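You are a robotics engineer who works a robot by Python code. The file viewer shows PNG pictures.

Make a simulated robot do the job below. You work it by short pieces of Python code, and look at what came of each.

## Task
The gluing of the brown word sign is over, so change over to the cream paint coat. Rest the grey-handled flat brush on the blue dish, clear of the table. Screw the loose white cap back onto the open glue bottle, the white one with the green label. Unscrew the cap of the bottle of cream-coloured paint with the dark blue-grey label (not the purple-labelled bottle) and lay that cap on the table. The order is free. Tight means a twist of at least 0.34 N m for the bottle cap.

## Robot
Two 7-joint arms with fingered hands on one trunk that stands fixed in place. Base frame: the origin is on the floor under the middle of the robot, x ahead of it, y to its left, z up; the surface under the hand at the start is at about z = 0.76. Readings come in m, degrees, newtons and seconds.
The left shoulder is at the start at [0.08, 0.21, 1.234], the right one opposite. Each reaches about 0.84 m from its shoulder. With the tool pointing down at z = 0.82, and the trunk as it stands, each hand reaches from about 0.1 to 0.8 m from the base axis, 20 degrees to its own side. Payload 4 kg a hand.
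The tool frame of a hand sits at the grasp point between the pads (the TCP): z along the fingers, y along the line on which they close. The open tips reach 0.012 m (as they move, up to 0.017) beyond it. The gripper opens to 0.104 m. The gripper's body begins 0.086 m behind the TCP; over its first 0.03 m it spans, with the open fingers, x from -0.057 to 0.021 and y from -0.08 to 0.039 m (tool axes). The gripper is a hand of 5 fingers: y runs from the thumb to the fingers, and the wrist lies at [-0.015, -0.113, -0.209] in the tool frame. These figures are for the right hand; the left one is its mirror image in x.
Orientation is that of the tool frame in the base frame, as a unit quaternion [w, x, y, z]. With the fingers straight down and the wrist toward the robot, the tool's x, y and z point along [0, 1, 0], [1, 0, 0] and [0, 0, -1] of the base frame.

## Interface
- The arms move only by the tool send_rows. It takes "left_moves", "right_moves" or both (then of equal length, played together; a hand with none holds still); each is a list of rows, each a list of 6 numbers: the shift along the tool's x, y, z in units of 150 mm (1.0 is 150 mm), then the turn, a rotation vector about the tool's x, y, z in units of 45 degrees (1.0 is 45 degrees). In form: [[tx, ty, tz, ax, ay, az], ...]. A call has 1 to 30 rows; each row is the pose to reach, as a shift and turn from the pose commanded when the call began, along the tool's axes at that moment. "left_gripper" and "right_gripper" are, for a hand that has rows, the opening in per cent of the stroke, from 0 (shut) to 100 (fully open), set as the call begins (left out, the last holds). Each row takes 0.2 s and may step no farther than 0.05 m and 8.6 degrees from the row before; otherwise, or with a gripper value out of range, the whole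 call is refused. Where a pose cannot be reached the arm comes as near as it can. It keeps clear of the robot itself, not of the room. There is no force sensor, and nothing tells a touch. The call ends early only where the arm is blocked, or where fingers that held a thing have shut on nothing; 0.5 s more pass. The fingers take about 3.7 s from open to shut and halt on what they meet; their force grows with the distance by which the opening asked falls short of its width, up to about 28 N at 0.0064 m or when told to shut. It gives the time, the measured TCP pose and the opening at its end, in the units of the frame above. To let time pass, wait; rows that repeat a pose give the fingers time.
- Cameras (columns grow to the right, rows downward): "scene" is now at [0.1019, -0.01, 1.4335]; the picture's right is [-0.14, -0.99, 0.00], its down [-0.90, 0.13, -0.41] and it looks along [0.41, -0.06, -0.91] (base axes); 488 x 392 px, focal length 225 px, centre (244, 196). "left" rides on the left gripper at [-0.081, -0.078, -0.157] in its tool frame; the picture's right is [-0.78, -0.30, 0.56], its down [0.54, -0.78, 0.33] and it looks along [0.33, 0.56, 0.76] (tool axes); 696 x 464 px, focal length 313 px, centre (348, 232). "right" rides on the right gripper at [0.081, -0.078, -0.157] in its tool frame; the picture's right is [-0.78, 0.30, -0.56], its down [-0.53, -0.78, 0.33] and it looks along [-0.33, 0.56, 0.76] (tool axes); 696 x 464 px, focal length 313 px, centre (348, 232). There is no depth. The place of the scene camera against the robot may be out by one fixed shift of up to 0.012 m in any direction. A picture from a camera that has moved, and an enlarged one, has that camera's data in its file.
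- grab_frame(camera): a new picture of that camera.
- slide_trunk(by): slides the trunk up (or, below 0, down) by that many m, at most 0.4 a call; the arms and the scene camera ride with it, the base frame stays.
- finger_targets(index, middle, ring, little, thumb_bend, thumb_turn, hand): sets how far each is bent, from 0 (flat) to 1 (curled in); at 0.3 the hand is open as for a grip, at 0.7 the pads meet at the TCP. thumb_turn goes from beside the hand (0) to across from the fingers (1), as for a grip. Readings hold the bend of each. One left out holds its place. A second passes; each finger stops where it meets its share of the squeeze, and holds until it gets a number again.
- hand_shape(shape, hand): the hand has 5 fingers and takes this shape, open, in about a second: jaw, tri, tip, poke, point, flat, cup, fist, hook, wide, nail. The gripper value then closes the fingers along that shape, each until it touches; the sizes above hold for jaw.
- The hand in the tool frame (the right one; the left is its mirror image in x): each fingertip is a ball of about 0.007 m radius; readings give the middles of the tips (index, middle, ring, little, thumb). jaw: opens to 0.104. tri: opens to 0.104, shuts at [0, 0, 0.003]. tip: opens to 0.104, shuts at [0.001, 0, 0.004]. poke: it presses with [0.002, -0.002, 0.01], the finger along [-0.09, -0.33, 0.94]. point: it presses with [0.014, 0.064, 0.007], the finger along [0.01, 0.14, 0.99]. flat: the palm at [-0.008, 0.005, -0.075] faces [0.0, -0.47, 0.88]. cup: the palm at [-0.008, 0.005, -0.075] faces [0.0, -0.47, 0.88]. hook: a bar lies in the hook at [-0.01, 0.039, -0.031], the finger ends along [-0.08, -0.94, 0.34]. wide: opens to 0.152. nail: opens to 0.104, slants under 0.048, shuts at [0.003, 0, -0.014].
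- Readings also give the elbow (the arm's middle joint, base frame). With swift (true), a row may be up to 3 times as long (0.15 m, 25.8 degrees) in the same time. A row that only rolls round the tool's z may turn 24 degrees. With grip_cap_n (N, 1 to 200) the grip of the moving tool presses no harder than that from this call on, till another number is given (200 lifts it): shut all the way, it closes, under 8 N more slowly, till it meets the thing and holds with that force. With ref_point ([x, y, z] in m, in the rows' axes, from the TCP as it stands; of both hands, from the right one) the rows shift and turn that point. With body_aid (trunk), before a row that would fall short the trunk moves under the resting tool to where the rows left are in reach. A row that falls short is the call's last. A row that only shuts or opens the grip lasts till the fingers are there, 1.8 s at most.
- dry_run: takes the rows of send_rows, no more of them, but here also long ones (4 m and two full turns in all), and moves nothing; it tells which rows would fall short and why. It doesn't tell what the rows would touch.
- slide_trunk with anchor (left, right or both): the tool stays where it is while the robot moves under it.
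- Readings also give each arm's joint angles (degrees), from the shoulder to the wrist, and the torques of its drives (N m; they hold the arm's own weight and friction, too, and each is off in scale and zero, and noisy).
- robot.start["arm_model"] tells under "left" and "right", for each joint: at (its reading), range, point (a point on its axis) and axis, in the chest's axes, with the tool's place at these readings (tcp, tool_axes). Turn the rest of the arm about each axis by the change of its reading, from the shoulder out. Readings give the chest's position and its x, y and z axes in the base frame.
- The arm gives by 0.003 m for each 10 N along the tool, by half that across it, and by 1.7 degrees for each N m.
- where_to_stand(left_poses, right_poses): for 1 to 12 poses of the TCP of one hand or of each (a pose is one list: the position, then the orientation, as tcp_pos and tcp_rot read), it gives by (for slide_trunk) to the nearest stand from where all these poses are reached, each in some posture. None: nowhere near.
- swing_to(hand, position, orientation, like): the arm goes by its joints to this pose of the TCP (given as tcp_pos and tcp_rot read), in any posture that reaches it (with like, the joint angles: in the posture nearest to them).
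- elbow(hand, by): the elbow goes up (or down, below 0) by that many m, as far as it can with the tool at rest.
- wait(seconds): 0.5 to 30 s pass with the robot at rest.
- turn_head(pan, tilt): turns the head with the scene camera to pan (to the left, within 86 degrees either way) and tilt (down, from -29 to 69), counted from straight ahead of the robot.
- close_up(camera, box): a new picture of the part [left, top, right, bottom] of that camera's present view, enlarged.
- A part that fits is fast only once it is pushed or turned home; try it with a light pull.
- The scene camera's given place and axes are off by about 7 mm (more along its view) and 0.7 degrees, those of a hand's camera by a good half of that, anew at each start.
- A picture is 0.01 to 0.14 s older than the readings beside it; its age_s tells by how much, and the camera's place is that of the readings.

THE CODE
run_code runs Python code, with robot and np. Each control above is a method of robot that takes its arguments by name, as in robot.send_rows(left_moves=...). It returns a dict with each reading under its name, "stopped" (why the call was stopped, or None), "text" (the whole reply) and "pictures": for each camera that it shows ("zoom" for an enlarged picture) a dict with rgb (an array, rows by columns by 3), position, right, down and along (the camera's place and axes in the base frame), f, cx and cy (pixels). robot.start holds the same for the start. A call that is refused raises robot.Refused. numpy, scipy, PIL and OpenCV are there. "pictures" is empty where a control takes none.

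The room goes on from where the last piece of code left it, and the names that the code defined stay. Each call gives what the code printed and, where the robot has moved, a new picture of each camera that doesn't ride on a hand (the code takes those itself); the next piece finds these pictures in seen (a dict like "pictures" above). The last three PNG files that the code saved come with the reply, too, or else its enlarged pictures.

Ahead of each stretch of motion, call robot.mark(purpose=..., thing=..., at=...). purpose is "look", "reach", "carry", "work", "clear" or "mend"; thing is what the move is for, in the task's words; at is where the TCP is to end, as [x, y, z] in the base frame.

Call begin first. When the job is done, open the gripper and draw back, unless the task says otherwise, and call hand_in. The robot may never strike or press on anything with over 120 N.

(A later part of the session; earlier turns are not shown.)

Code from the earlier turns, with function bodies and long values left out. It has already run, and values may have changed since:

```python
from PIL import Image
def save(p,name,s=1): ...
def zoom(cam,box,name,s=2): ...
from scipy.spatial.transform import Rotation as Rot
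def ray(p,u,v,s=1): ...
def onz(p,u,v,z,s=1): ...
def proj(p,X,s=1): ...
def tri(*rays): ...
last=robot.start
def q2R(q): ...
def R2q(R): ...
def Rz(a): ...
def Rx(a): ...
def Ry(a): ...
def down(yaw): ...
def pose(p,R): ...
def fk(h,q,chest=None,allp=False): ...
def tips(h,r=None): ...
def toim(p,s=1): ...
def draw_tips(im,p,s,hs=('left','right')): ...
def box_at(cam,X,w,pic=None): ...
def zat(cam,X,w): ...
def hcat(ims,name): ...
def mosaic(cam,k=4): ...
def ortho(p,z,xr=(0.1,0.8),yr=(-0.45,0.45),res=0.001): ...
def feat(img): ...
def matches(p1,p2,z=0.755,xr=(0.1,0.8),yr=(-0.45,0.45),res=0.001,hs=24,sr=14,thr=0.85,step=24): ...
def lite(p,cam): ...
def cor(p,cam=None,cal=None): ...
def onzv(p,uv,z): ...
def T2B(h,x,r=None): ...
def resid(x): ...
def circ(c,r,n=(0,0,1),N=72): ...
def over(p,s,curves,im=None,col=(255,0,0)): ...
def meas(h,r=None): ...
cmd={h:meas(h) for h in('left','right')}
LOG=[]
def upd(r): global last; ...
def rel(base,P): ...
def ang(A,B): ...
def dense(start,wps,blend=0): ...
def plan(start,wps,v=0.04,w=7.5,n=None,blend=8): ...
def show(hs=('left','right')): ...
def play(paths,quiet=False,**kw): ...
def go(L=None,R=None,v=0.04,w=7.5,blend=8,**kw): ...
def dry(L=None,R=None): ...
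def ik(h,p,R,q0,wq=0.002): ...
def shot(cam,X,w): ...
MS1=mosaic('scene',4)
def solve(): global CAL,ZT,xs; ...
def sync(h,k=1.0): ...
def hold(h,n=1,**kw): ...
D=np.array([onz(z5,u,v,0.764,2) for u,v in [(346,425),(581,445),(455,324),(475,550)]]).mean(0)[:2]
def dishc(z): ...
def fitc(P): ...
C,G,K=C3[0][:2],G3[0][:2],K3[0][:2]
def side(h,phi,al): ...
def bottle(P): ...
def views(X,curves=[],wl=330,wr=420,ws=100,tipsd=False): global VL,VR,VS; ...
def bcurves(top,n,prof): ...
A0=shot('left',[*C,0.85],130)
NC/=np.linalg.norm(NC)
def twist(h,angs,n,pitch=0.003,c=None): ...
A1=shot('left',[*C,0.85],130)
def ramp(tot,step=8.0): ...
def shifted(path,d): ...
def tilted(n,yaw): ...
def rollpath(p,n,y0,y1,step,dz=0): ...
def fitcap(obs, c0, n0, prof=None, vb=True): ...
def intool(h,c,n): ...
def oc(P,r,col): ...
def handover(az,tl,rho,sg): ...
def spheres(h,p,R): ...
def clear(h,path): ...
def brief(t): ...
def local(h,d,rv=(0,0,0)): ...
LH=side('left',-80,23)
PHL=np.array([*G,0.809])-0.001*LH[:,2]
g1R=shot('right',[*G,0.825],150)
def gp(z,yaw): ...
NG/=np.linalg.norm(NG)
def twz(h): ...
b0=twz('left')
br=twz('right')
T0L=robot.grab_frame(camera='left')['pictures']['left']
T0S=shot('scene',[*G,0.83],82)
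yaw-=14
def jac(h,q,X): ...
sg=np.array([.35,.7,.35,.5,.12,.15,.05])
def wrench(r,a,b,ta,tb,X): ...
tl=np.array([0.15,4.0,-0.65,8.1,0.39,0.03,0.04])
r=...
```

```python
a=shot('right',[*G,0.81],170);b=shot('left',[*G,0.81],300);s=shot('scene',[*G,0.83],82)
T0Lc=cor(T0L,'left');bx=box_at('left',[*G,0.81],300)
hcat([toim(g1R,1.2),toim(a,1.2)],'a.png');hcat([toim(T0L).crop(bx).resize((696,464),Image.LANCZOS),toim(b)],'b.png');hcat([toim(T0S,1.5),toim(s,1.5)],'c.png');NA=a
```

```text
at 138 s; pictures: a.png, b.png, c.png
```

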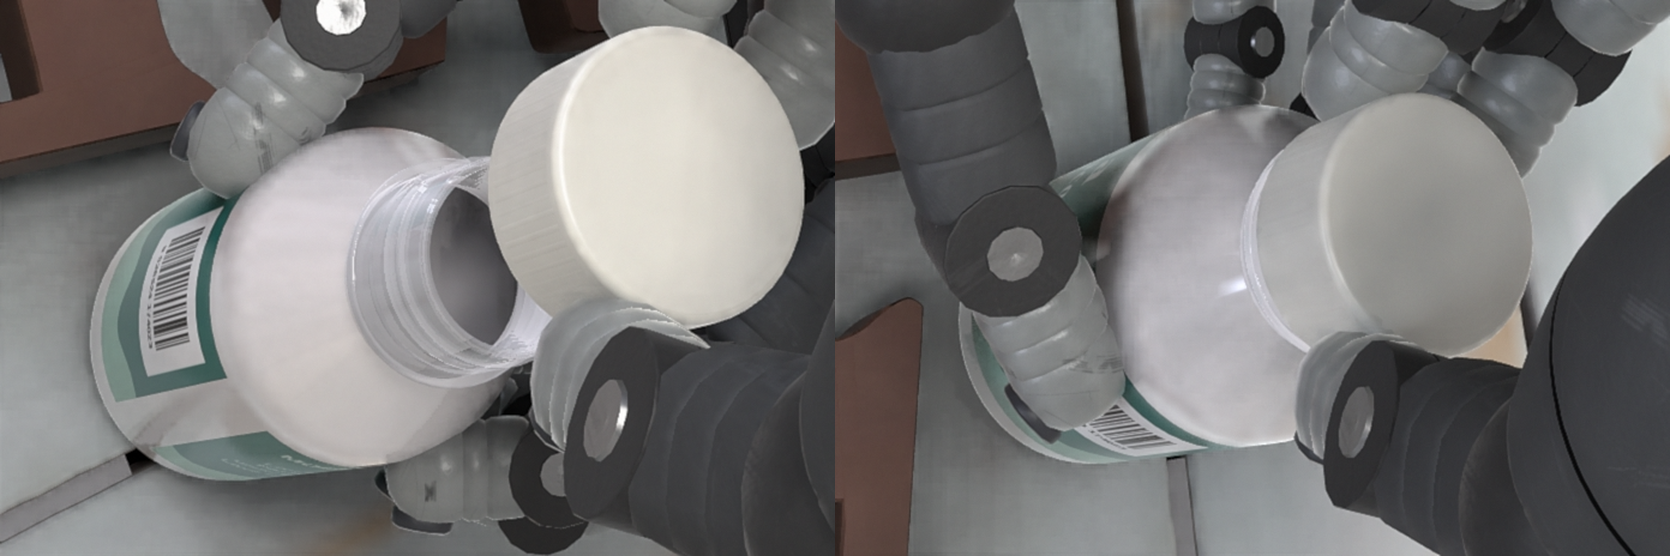

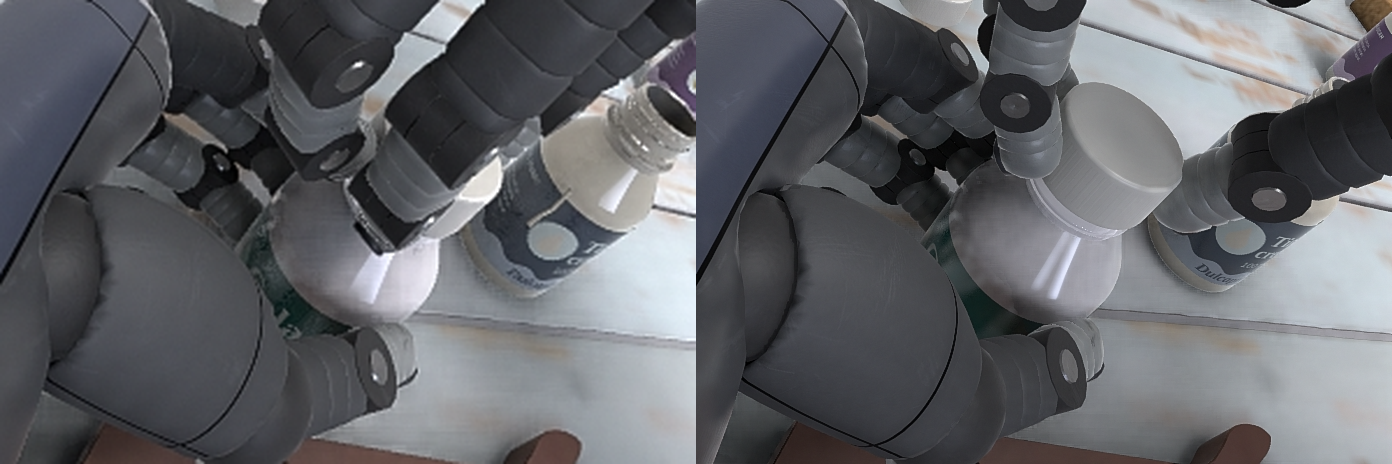

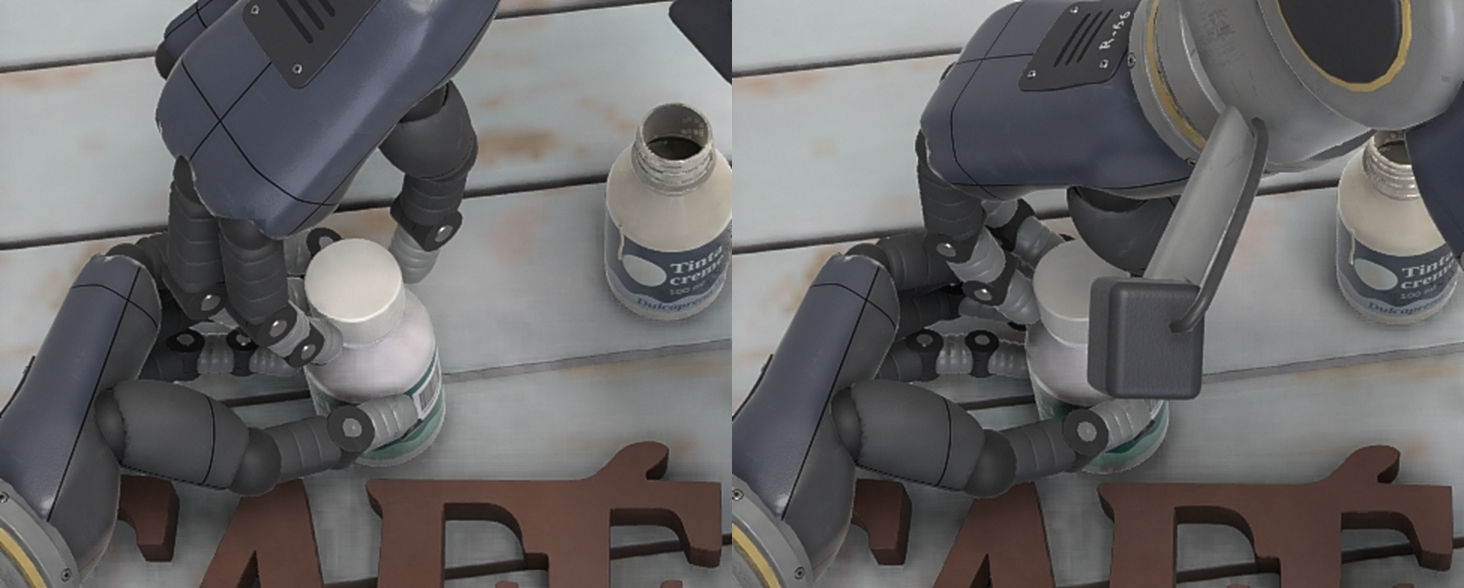

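```python
def azim(pic,u,v,s,c,n,r=0.0226):
    o,d=ray(pic,u,v,s);n=np.array(n)/np.linalg.norm(n);w=o-np.array(c);w=w-n*(w@n);e=d-n*(d@n)
    A,B_,Cq=e@e,2*w@e,w@w-r*r;disc=max(B_*B_-4*A*Cq,0);t=(-B_-np.sqrt(disc))/(2*A);P=w+e*t
    return round(np.degrees(np.arctan2(P[1],P[0])),1),round((o+d*t)[2],4)
c0,r0=fitc(np.array([onz(g1R,u,v,0.812,1.2) for u,v in [(238,197),(215,250),(210,300),(227,378),(268,432),(330,463)]]))
c1,r1=fitc(np.array([onz(NA,u-835,v,0.812,1.2) for u,v in [(1180,122),(1135,160),(1105,215),(1128,380),(1160,420),(1205,446)]]));print(c0,r0,c1,r1)
print('glue before',azim(g1R,205,362,1.2,[*c0,0.812],NG),azim(g1R,190,343,1.2,[*c0,0.812],NG),azim(g1R,227,378,1.2,[*c0,0.812],NG))
print('glue now',azim(NA,1187-835,447,1.2,[*c1,0.812],NG),azim(NA,1164-835,444,1.2,[*c1,0.812],NG),azim(NA,1208-835,447,1.2,[*c1,0.812],NG))
print('cream',azim(A0,632,326,1,[0.4895,-0.0905,0.812],NC,0.0232),azim(A1,1270-696,440,1,[0.4885,-0.091,0.812],NC,0.0232))
```

```text
[0.4435 0.0241] 0.02368931469750899 [0.4453 0.0225] 0.024318276633521527
glue before (np.float64(-92.1), np.float64(0.8038)) (np.float64(-99.9), np.float64(0.8004)) (np.float64(-84.8), np.float64(0.8089))
glue now (np.float64(-112.4), np.float64(0.8007)) (np.float64(-118.2), np.float64(0.798)) (np.float64(-108.5), np.float64(0.8042))
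cream (np.float64(118.0), np.float64(0.8187)) (np.float64(114.0), np.float64(0.817))
at 138 s; pictures: none, as the robot has not moved
```

```python
def avg(n=6):
    rs=[]
    for i in range(n): upd(robot.wait(seconds=0.5)); rs.append(last)
    out=dict(last)
    for h in('left','right'):
        for k in('_joint torques','_joint angles'):
            A=np.array([r[h+k] for r in rs]);out[h+k]=A.mean(0);print(h,k,A.mean(0).round(2),A.std(0).round(2))
    print([ (r['left_joint angles'][5],r['right_joint torques'][6]) for r in rs])
    return out
LD=avg(6)
tl=np.mean([r['left_joint torques'] for r in LOG if any(abs(r['time']-t)<0.05 for t in(108.4,111.1,117.6,120.2,129.7,132.2))],0);print(tl)
wrench(LD,'right','left',np.array([0.45,8.0,1.0,6.4,0.18,0.48,0.03]),tl,np.array([0.441,0.022,0.848]))
show();print(last['right_fingertips'],last['left_fingertips'])
views([*G,0.835],[],wl=240,wr=200,ws=120)
```

```text
left _joint torques [1.16 2.99 0.55 7.68 0.49 0.52 0.12] [0.08 0.23 0.17 0.52 0.11 0.05 0.01]
left _joint angles [ -5.9  -10.5    2.5   84.5   81.5  -36.85 -17.2 ] [0.   0.   0.   0.   0.   0.05 0.  ]
right _joint torques [ 2.91  8.99  2.78  6.82 -0.73  0.93  0.26] [0.09 0.18 0.12 0.14 0.02 0.03 0.02]
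right _joint angles [-12.   17.4 -13.4  93.2  22.3 -79.  -29.1] [0. 0. 0. 0. 0. 0. 0.]
[(-36.9, 0.29), (-36.9, 0.27), (-36.9, 0.27), (-36.8, 0.26), (-36.8, 0.24), (-36.8, 0.25)]
[ 0.28    3.9333 -0.7     7.5517  0.41    0.11   -0.0333]
[ 2.9  -3.46  0.56  0.2   0.1  -0.37] +- [0.57 0.7  0.69 0.14 0.13 0.11] [-0.4 -0.   0.1 -0.5 -0.1 -0.1  0.1  0.4 -0.4  0.  -0.8  0.1 -0.4  0. ]
[ 2.01 -4.08  0.97  0.31 -0.08 -0.43] +- [2.69 1.44 1.45 0.38 0.61 0.24] [-0.2 -0.   0.3  0.  -0.  -0.  -0. ]
left t 141.1 pos [0.4425 0.0208 0.8102] err mm [-0.5394 -2.519   0.8093] rot err [-0.05  0.03 -1.27] w 0.034 bend [0.56, 0.55, 0.57, 0.6, 0.56, 1.0]
   q [-5.9, -10.5, 2.5, 84.5, 81.5, -36.8, -17.2] tau [1.09, 3.18, 0.35, 8.11, 0.56, 0.49, 0.13] elbow [0.0056, 0.2166, 0.9428] chest 1.2337
right t 141.1 pos [0.4432 0.0234 0.8519] err mm [0.406  1.4055 1.8499] rot err [ 0.56 -0.18  1.11] w 0.0198 bend [0.63, 0.61, 1.0, 1.0, 0.59, 1.0]
   q [-12.0, 17.4, -13.4, 93.2, 22.3, -79.0, -29.1] tau [2.97, 9.0, 2.96, 6.89, -0.73, 0.91, 0.25] elbow [0.1494, -0.2004, 0.9426] chest 1.2337
[[0.01, 0.0165, 0.0036], [-0.0099, 0.019, 0.0039], [-0.0243, -0.0035, -0.0652], [-0.037, -0.0057, -0.0701], [-0.0044, -0.0206, 0.0016]] [[-0.0063, 0.0243, 0.0039], [0.0103, 0.0269, 0.0039], [0.0271, 0.025, -0.0003], [0.0429, 0.0227, -0.0119], [0.001, -0.0262, 0.002]]
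at 141 s; pictures: scene, a.png, b.png, c.png
```

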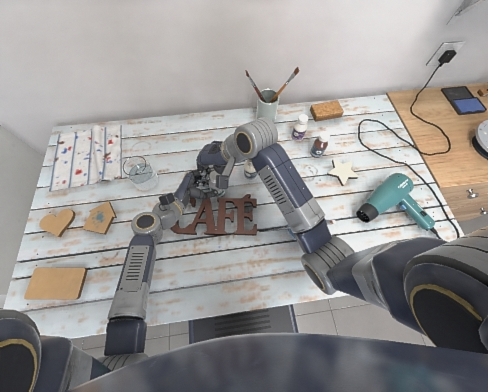

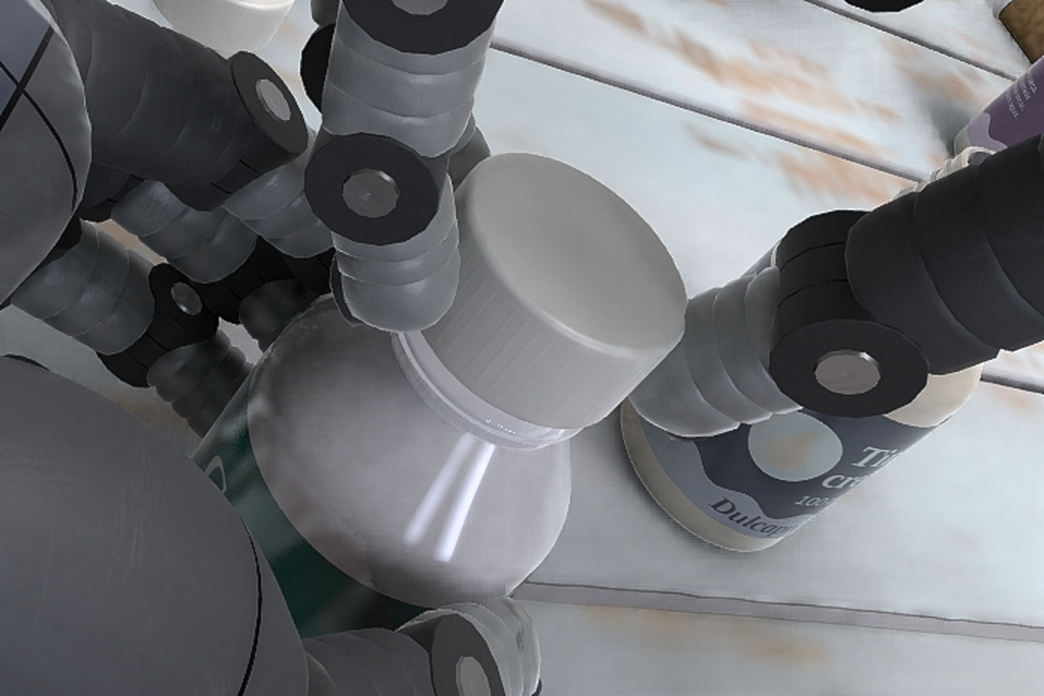

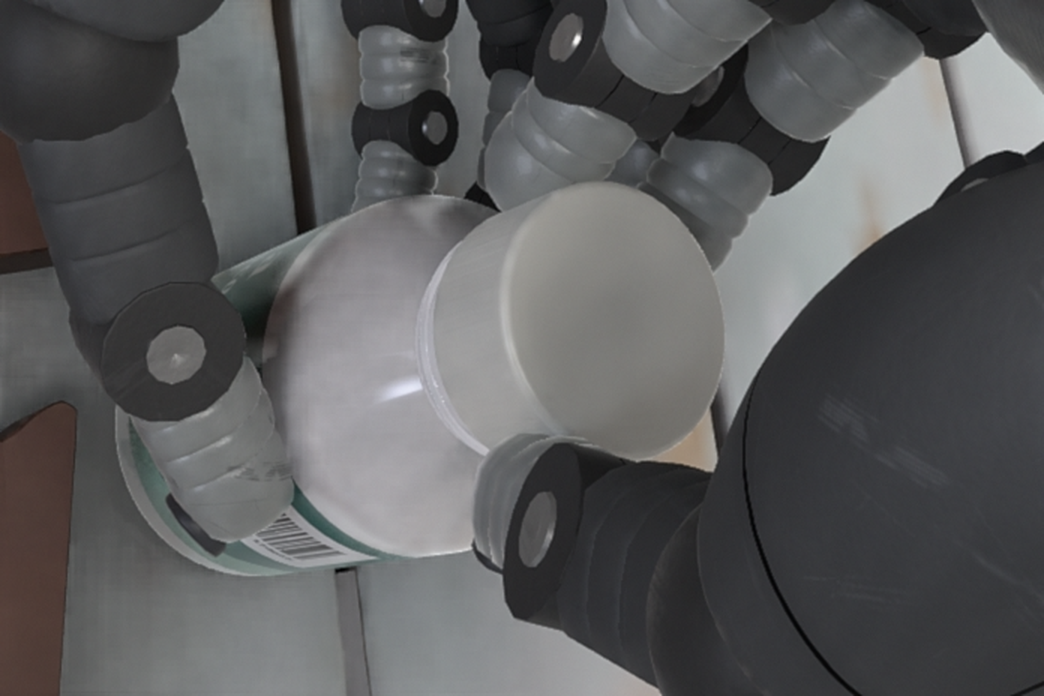

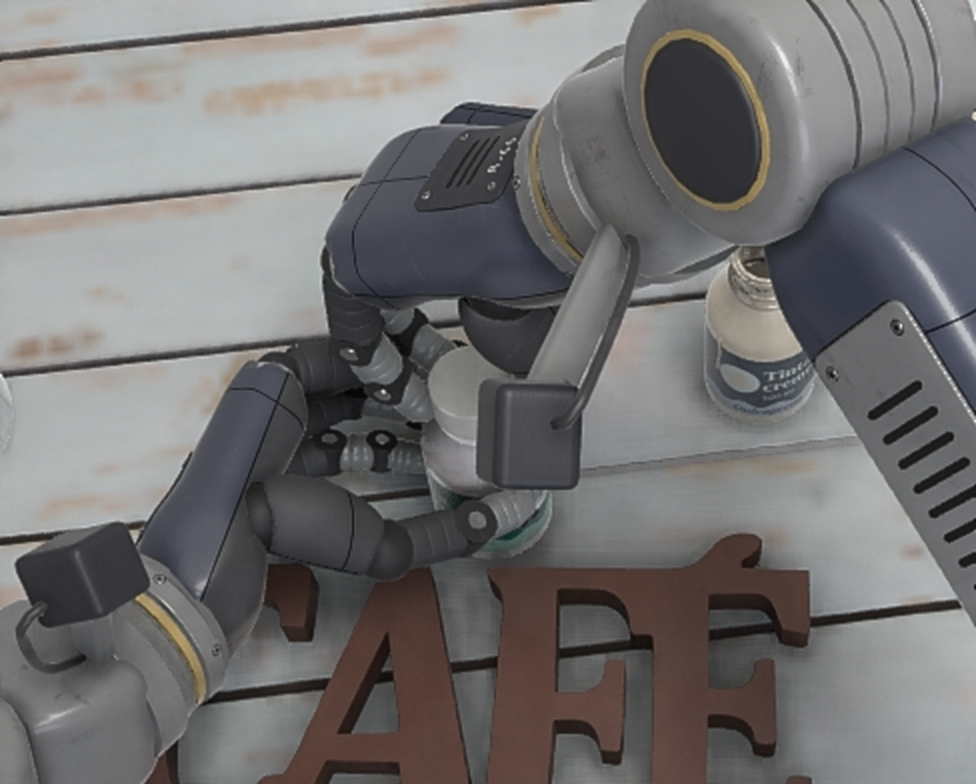

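```python
pa=shifted(twist('right',[-3,-7,-11,-15],NG,pitch=0.0),[0,0,-0.0018])
robot.mark(purpose='work',thing='white cap on the glue bottle',at=list(pa[-1][0]))
play({'right':pa});yaw-=15
LD2=avg(4)
wrench(LD2,'right','left',np.array([0.45,7.5,0.9,6.5,0.05,0.5,0.03]),tl,np.array([0.441,0.022,0.848]))
show();print(last['right_fingertips'],last['left_fingertips'])
views([*G,0.835],[],wl=240,wr=200,ws=120)
```

```text
right t 142.2 pos [0.4426 0.0236 0.8518] err mm [-0.194   1.6055  3.5499] rot err [ 0.68 -0.46  1.35] w 0.0198 bend [0.63, 0.61, 1.0, 1.0, 0.59, 1.0]
   q [-15.4, 14.5, -14.0, 96.7, 11.1, -75.7, -11.6] tau [2.62, 7.64, 2.92, 6.47, -1.24, 0.44, 0.31] elbow [0.1353, -0.2012, 0.9348] chest 1.2337
left _joint torques [1.6  3.75 1.07 8.55 0.71 0.78 0.22] [0.11 0.09 0.1  0.06 0.02 0.02 0.02]
left _joint angles [ -5.9 -10.5   2.5  84.4  81.4 -37.1 -17.3] [0. 0. 0. 0. 0. 0. 0.]
right _joint torques [ 3.17  7.33  2.85  6.41 -1.16  0.52  0.31] [0.17 0.11 0.13 0.03 0.01 0.02 0.02]
right _joint angles [-15.4  14.5 -14.   96.7  11.  -75.7 -11.6] [0. 0. 0. 0. 0. 0. 0.]
[(-37.1, 0.28), (-37.1, 0.3), (-37.1, 0.34), (-37.1, 0.31)]
[ 2.35 -4.1  -0.99  0.12  0.04 -0.5 ] +- [0.57 0.72 0.72 0.15 0.13 0.12] [-0.5  0.3  0.2 -0.8 -0.1 -0.2  0.1  0.4 -0.4 -0.1 -1.   0.2 -0.3 -0. ]
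[ 0.47 -5.38 -0.66  0.39 -0.36 -0.56] +- [2.59 1.59 1.5  0.41 0.6  0.18] [-0.3 -0.   0.3  0.  -0.  -0.  -0. ]
left t 144.2 pos [0.4429 0.0207 0.8105] err mm [-0.1394 -2.619   1.1093] rot err [ 0.02  0.02 -1.45] w 0.0342 bend [0.57, 0.55, 0.57, 0.6, 0.55, 1.0]
   q [-5.9, -10.5, 2.5, 84.4, 81.4, -37.1, -17.3] tau [1.51, 3.86, 1.16, 8.64, 0.73, 0.8, 0.24] elbow [0.0056, 0.2166, 0.9428] chest 1.2337
right t 144.2 pos [0.4426 0.0237 0.8518] err mm [-0.194   1.7055  3.5499] rot err [ 0.47 -0.36  1.2 ] w 0.0198 bend [0.63, 0.61, 1.0, 1.0, 0.59, 1.0]
   q [-15.4, 14.5, -14.0, 96.7, 11.0, -75.7, -11.6] tau [3.31, 7.4, 3.05, 6.41, -1.16, 0.51, 0.31] elbow [0.1353, -0.2012, 0.9348] chest 1.2337
[[0.01, 0.0165, 0.0036], [-0.0099, 0.019, 0.0039], [-0.0243, -0.0035, -0.0652], [-0.037, -0.0057, -0.0701], [-0.0033, -0.0188, 0.0017]] [[-0.0055, 0.0233, 0.0042], [0.0112, 0.0265, 0.0042], [0.0271, 0.025, -0.0003], [0.0429, 0.0227, -0.0119], [0.001, -0.0262, 0.002]]
at 144 s; pictures: scene, a.png, b.png, c.png
```

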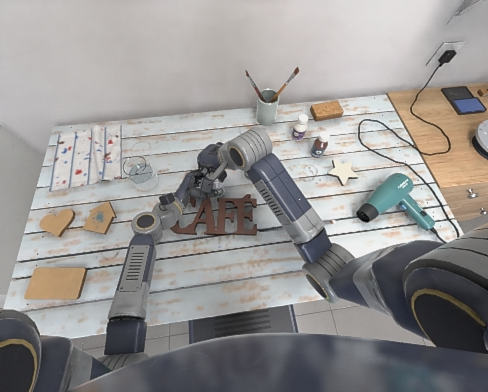

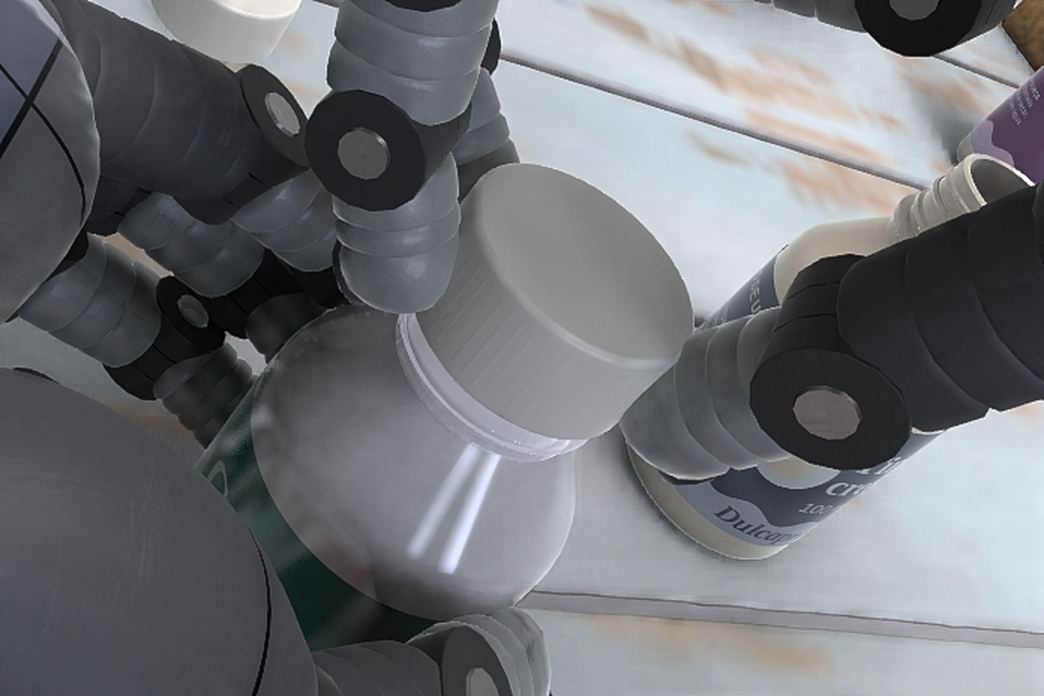

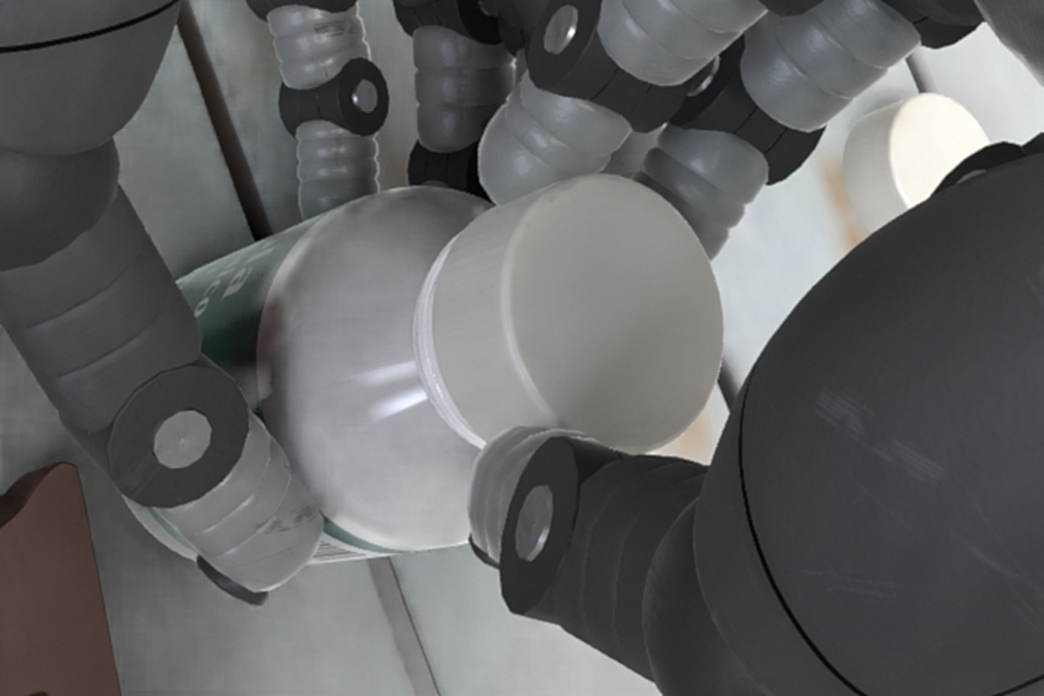

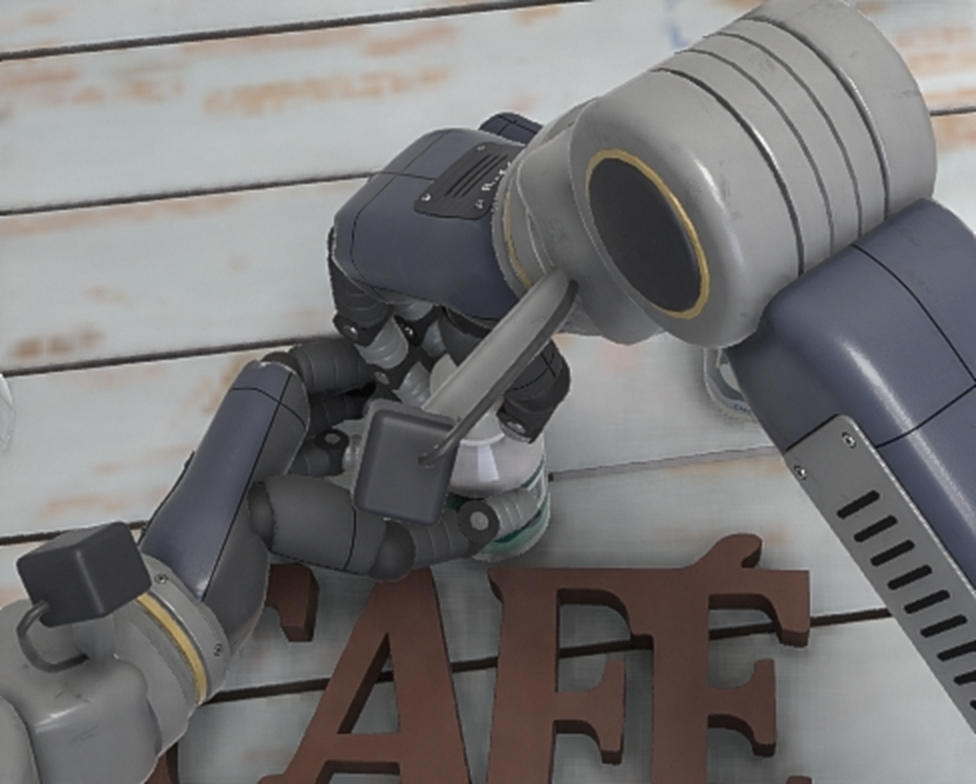

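```python
robot.mark(purpose='clear',thing='white cap on the glue bottle',at=[0.44,-0.02,0.96])
hold('right',1,right_gripper=55)
print('unloaded baseline');wrench(LD2,'right','left',np.array(last['right_joint torques']),tl,np.array([0.441,0.022,0.848]))
robot.mark(purpose='clear',thing='glue bottle',at=list(PHL-0.07*LH[:,2]))
hold('left',2,left_gripper=75)
p,R=cmd['right']
wl=[(PHL-0.06*LH[:,2]+[0,0,0.004],LH),([0.39,0.14,0.95],LH)]
wr=[(p+[0,0,0.06],R),([0.40,-0.15,0.98],down(25))]
paL=plan(cmd['left'],wl,0.02,7.5,14);paR=plan(cmd['right'],wr,0.02,7.5,14)
print(clear('left',paL[3:]),clear('right',paR[3:]),min(np.linalg.norm(X-Y)-r1-r2 for A,B_ in zip(paL,paR) for X,r1 in spheres('left',*A) for Y,r2 in spheres('right',*B_)),brief(dry(L=paL,R=paR)))
views([*G,0.835],[],wl=400,wr=300,ws=120)
```

```text
right t 145.9 pos [0.4417 0.0213 0.8495] err mm [-1.094  -0.6945  1.2499] rot err [-0.11 -0.25 -0.03] w 0.0579 bend [0.48, 0.48, 0.96, 0.96, 0.48, 1.0]
   q [-15.7, 14.3, -14.1, 96.8, 9.6, -75.8, -10.0] tau [0.42, 8.56, 1.09, 7.18, 0.13, 0.74, 0.05] elbow [0.1363, -0.2007, 0.9368] chest 1.2337
unloaded baseline
[ 2.01 -3.98 -2.06 -0.    0.03 -0.54] +- [0.57 0.72 0.72 0.15 0.13 0.12] [-0.9  1.   0.4 -0.4 -0.2  0.  -0.   0.5  0.1  0.  -0.4  0.7  0.1 -0.3]
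[-0.54 -5.78 -2.79  0.46 -0.57 -0.62] +- [2.59 1.59 1.5  0.41 0.6  0.18] [-0.5 -0.1  0.6  0.  -0.  -0.  -0. ]
left t 147.4 pos [0.4431 0.0236 0.8105] err mm [0.0606 0.281  1.1093] rot err [-0.07  0.1  -0.14] w 0.0753 bend [0.4, 0.4, 0.4, 0.43, 0.42, 0.99]
   q [-5.8, -11.0, 2.2, 84.9, 81.7, -35.6, -16.9] tau [0.29, 4.61, -0.88, 8.87, 0.59, 0.09, 0.02] elbow [0.0031, 0.2158, 0.944] chest 1.2337
{'glue': 0.02, 'cream': 0.131, 'jar': 0.038, 'brown': 0.385, 'purple': 0.36, 'cup': 0.269, 'dish': 0.247, 'dryer': 0.433, 'table': 0.029} {'glue': 0.044, 'cream': 0.082, 'jar': 0.163, 'brown': 0.214, 'purple': 0.233, 'cup': 0.172, 'dish': 0.169, 'dryer': 0.245, 'table': 0.137} 0.011680047156810813 every row is in reach
at 147 s; pictures: scene, a.png, b.png, c.png
```

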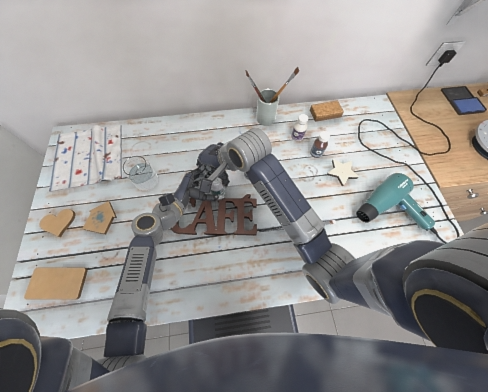

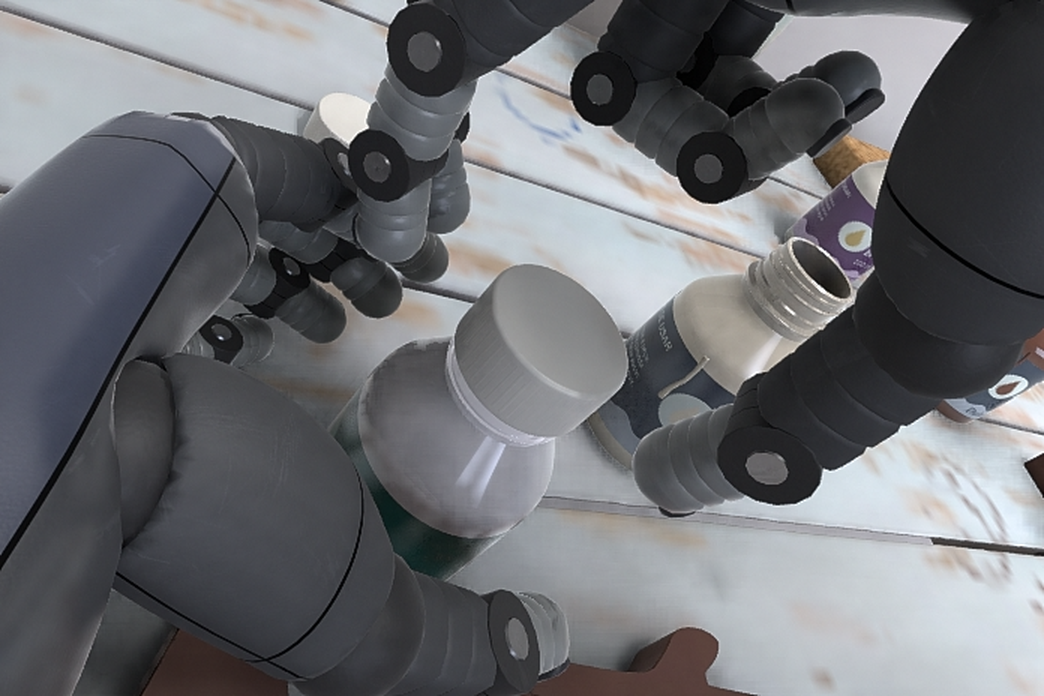

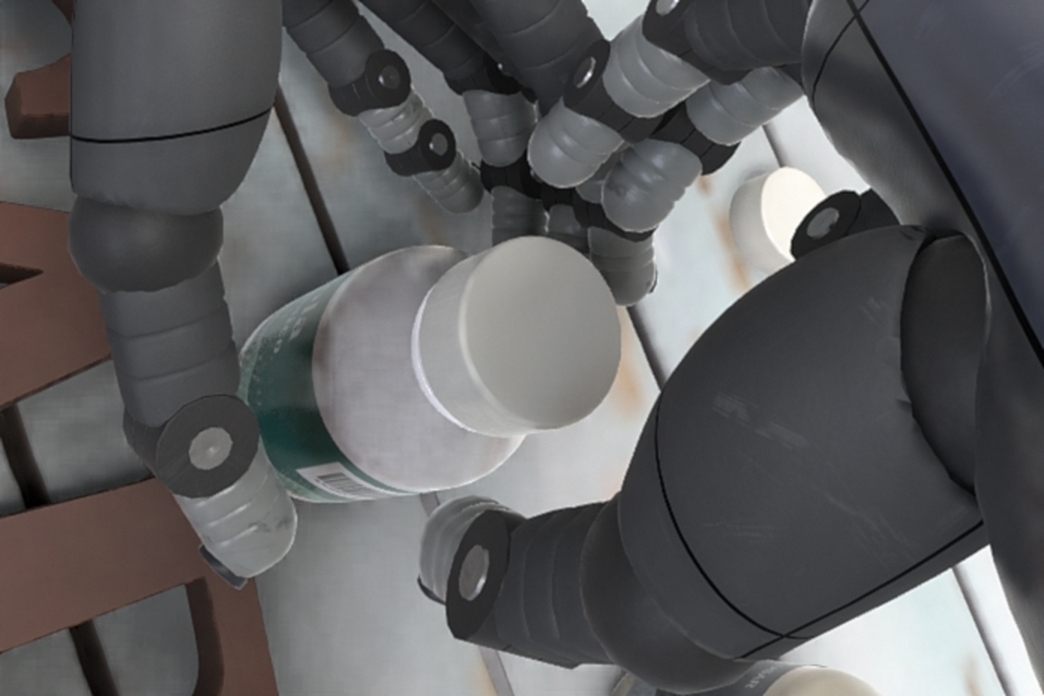

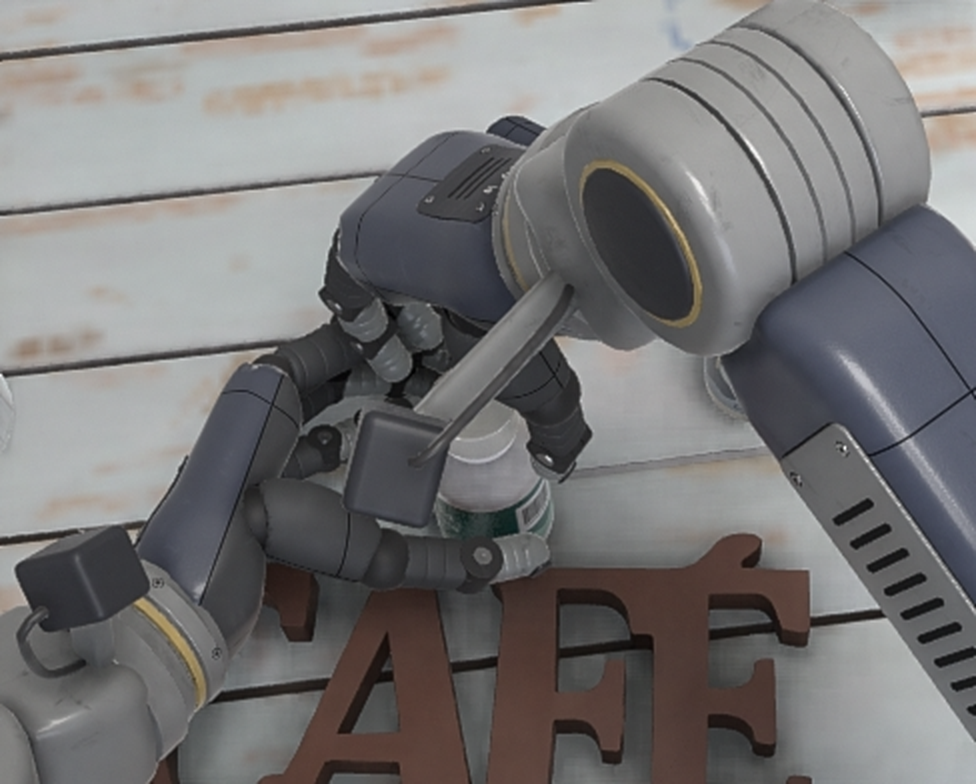

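```python
robot.mark(purpose='clear',thing='glue bottle',at=[0.40,-0.15,0.98])
paL=plan(cmd['left'],wl,0.02,7.5,15);paR=plan(cmd['right'],wr,0.02,7.5,16)
play({'left':[cmd['left']]+paL,'right':paR},left_gripper=100,right_gripper=100)
f=shot('scene',[0.38,-0.06,0.78],220);toim(f,2).save('a.png')
g=shot('scene',[0.47,-0.03,0.82],82);h_=shot('scene',[*D+[0,0.02],0.8],100)
hcat([toim(g,1.5),toim(h_,1.5)],'b.png')
MS2=mosaic('scene',2)
hcat([Image.fromarray(ortho(cor(m),0.76,(0.1,0.8),(-0.6,0.45),0.0013)) for m in(MS1,MS2)],'c.png')
```

```text
left t 151.0 pos [0.3898 0.1391 0.9504] err mm [-0.2 -0.9  0.4] rot err [-0.03  0.14 -0.08] w 0.0957 bend [0.31, 0.3, 0.3, 0.31, 0.34, 0.97]
   q [2.7, -17.3, 23.6, 114.9, 73.7, -69.7, 2.8] tau [0.2, 3.32, -0.39, 7.69, 1.1, 0.42, -0.01] elbow [-0.0262, 0.1977, 0.9544] chest 1.2337
right t 151.0 pos [ 0.399  -0.1513  0.9807] err mm [-1.  -1.3  0.7] rot err [ 0.04 -0.16  0.32] w 0.1021 bend [0.3, 0.3, 0.95, 0.96, 0.3, 0.97]
   q [1.5, 15.0, -0.8, 128.3, 16.3, -108.2, -15.9] tau [0.56, 6.46, 0.71, 4.39, 0.15, 0.72, 0.04] elbow [0.1372, -0.2123, 0.9365] chest 1.2337
at 152 s; pictures: scene, a.png, b.png, c.png
```

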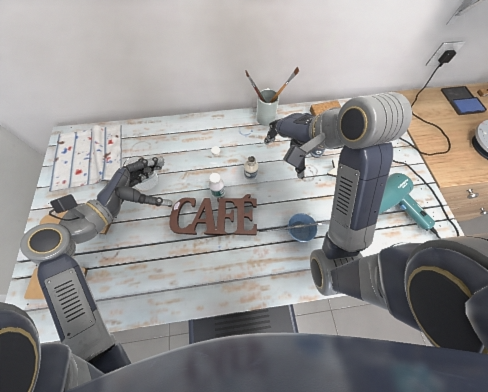

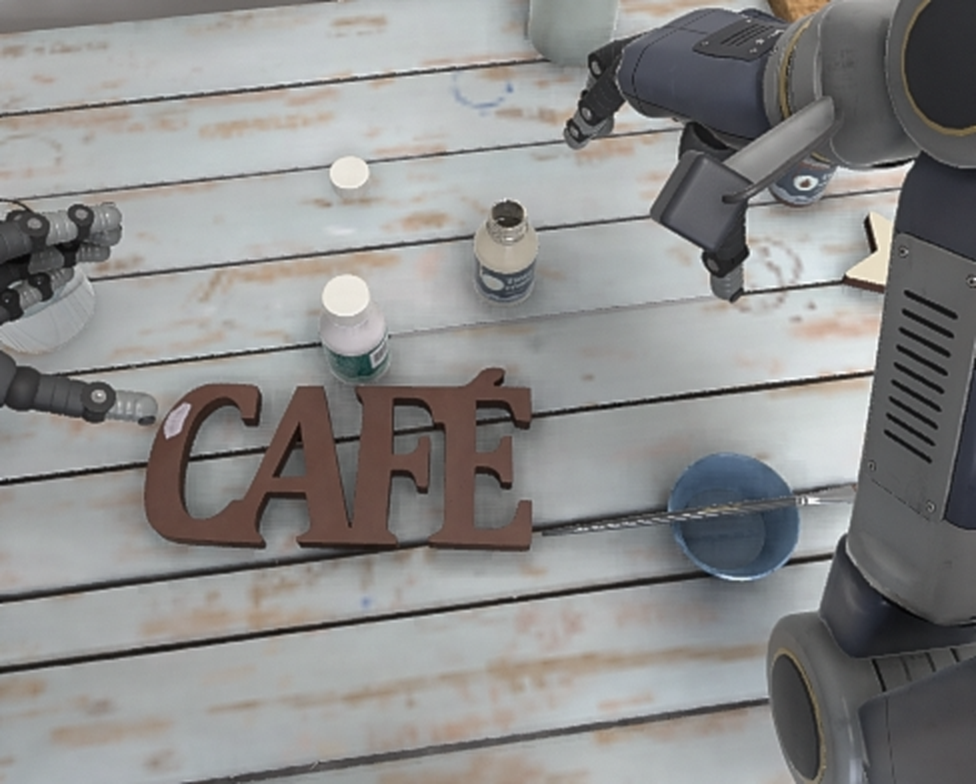

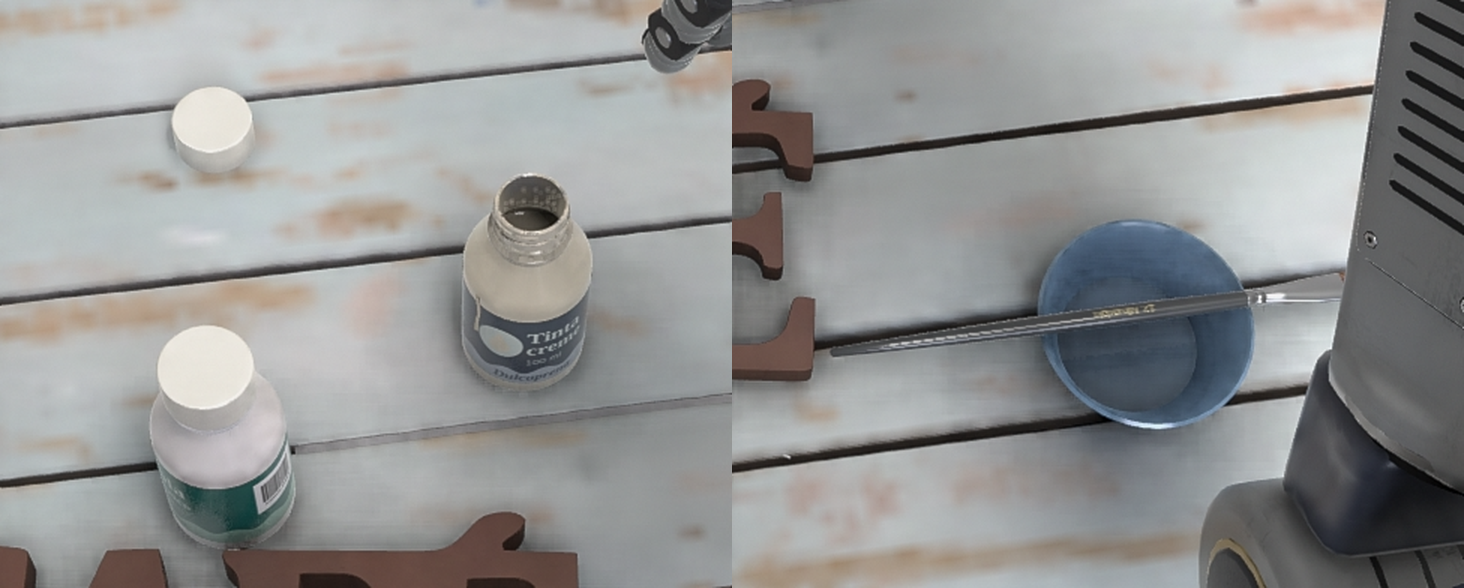

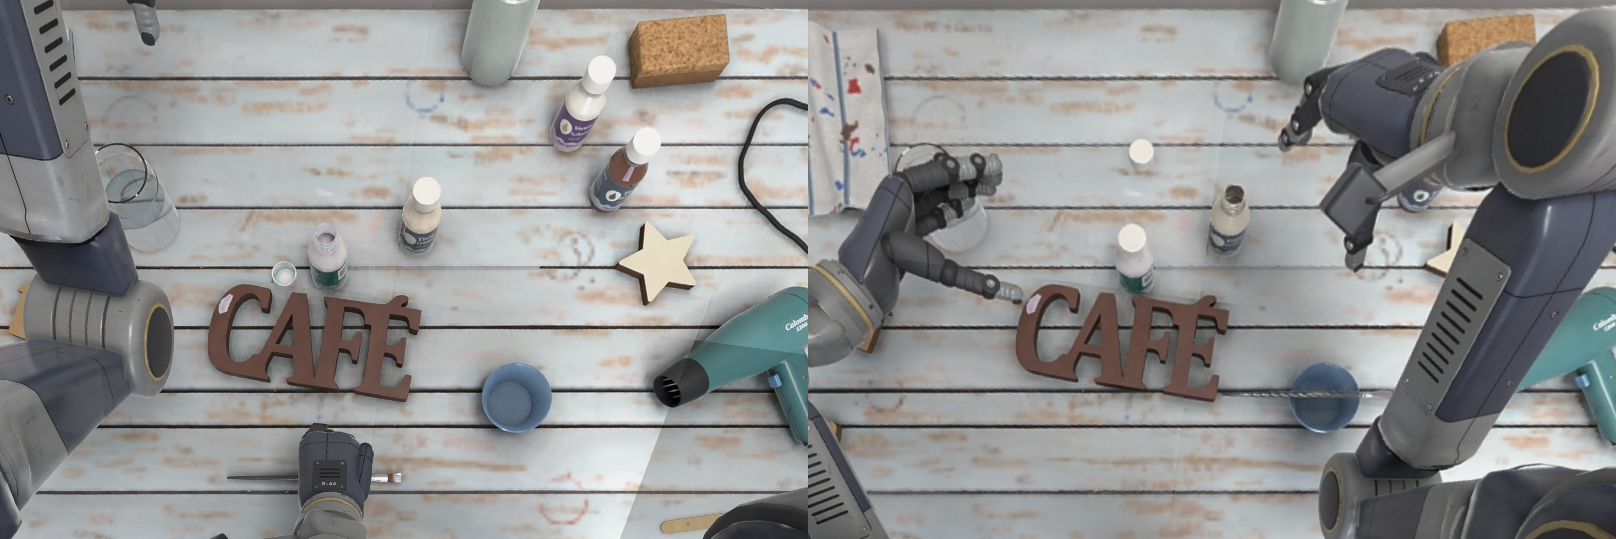

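```python
a=shot('left',[0.275,-0.19,0.79],220)
over(a,1.5,[np.array([onz(h_,831-732,353,0.798,1.5)]),]).save('a.png')
print(onz(h_,831-732,353,0.798,1.5),proj(a,onz(h_,831-732,353,0.798,1.5),1.5),proj(a,onz(h_,831-732,353,0.762,1.5),1.5))
toim(robot.grab_frame(camera='right')['pictures']['right'],1.3).save('b.png');toim(robot.grab_frame(camera='left')['pictures']['left'],1.3).save('c.png')
```

```text
[ 0.2778 -0.083   0.798 ] [[259.1384 856.9813]] [[135.2669 817.3748]]
at 154 s; pictures: a.png, b.png, c.png
```

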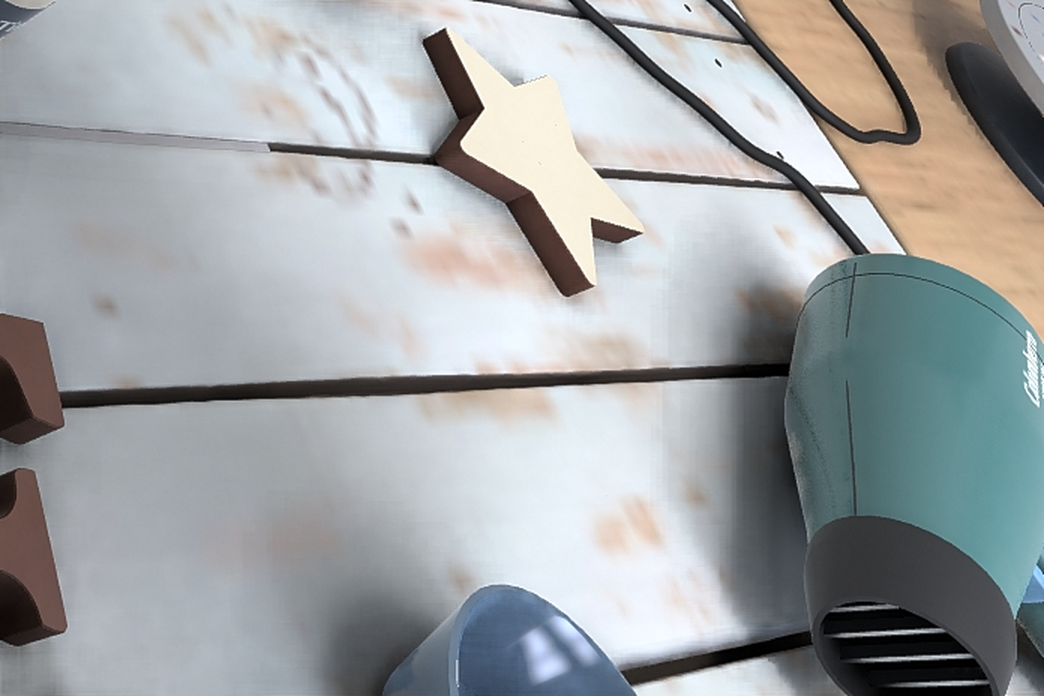

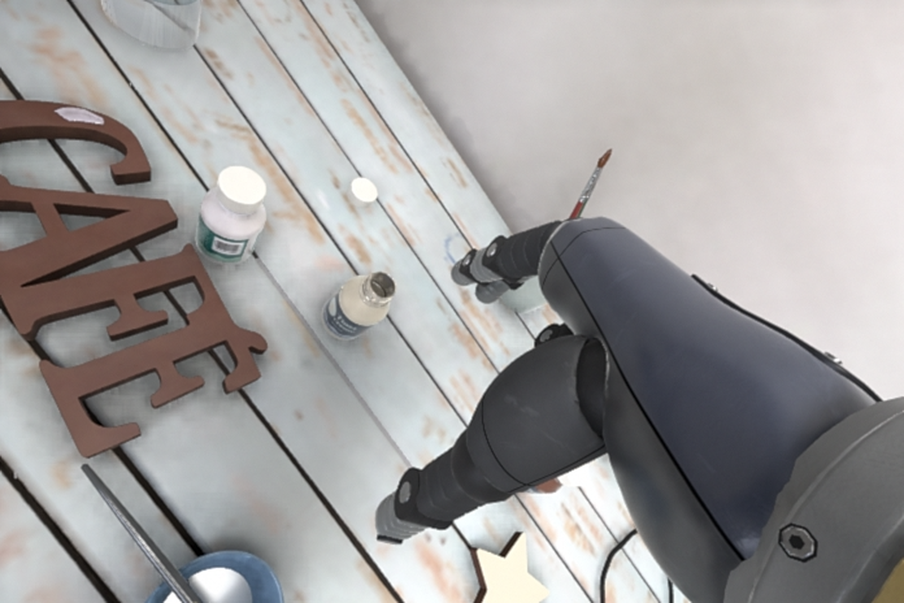

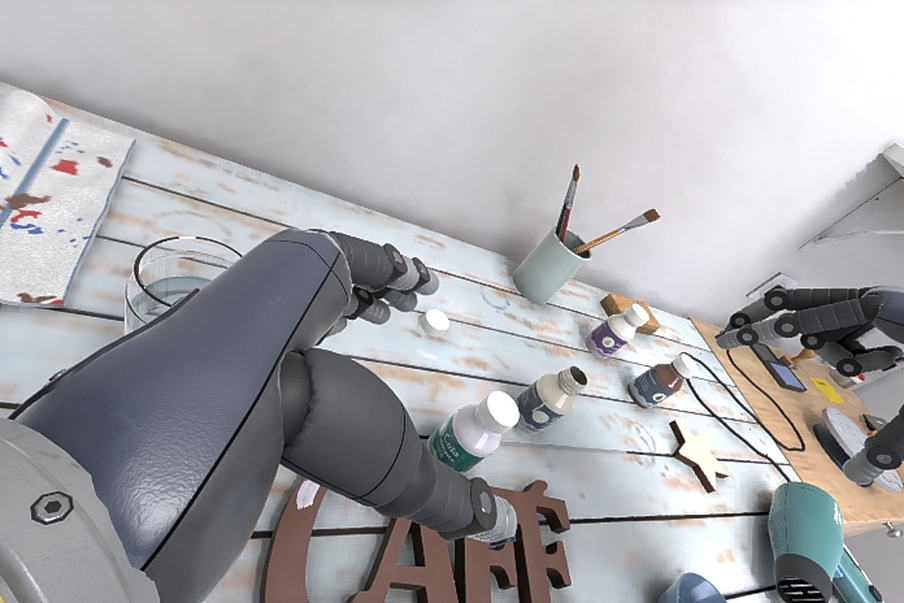

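```python
rr=cor(robot.grab_frame(camera='right')['pictures']['right'],'right')
print('tail',tri(ray(rr,85,466,1.3),ray(h_,831-732,353,1.5)))
print('glue cap top',tri(ray(rr,241,186,1.3),ray(g,205,367,1.5)))
```

```text
tail (array([ 0.2772, -0.0829,  0.8   ]), [0.0001902724260785367, 0.00019027242607846904])
glue cap top (array([0.4359, 0.0236, 0.855 ]), [0.0010256682978073927, 0.0010256682978074748])
at 156 s; pictures: none, as the robot has not moved
```

Request:
hand_in()

```text
Handed in.
```

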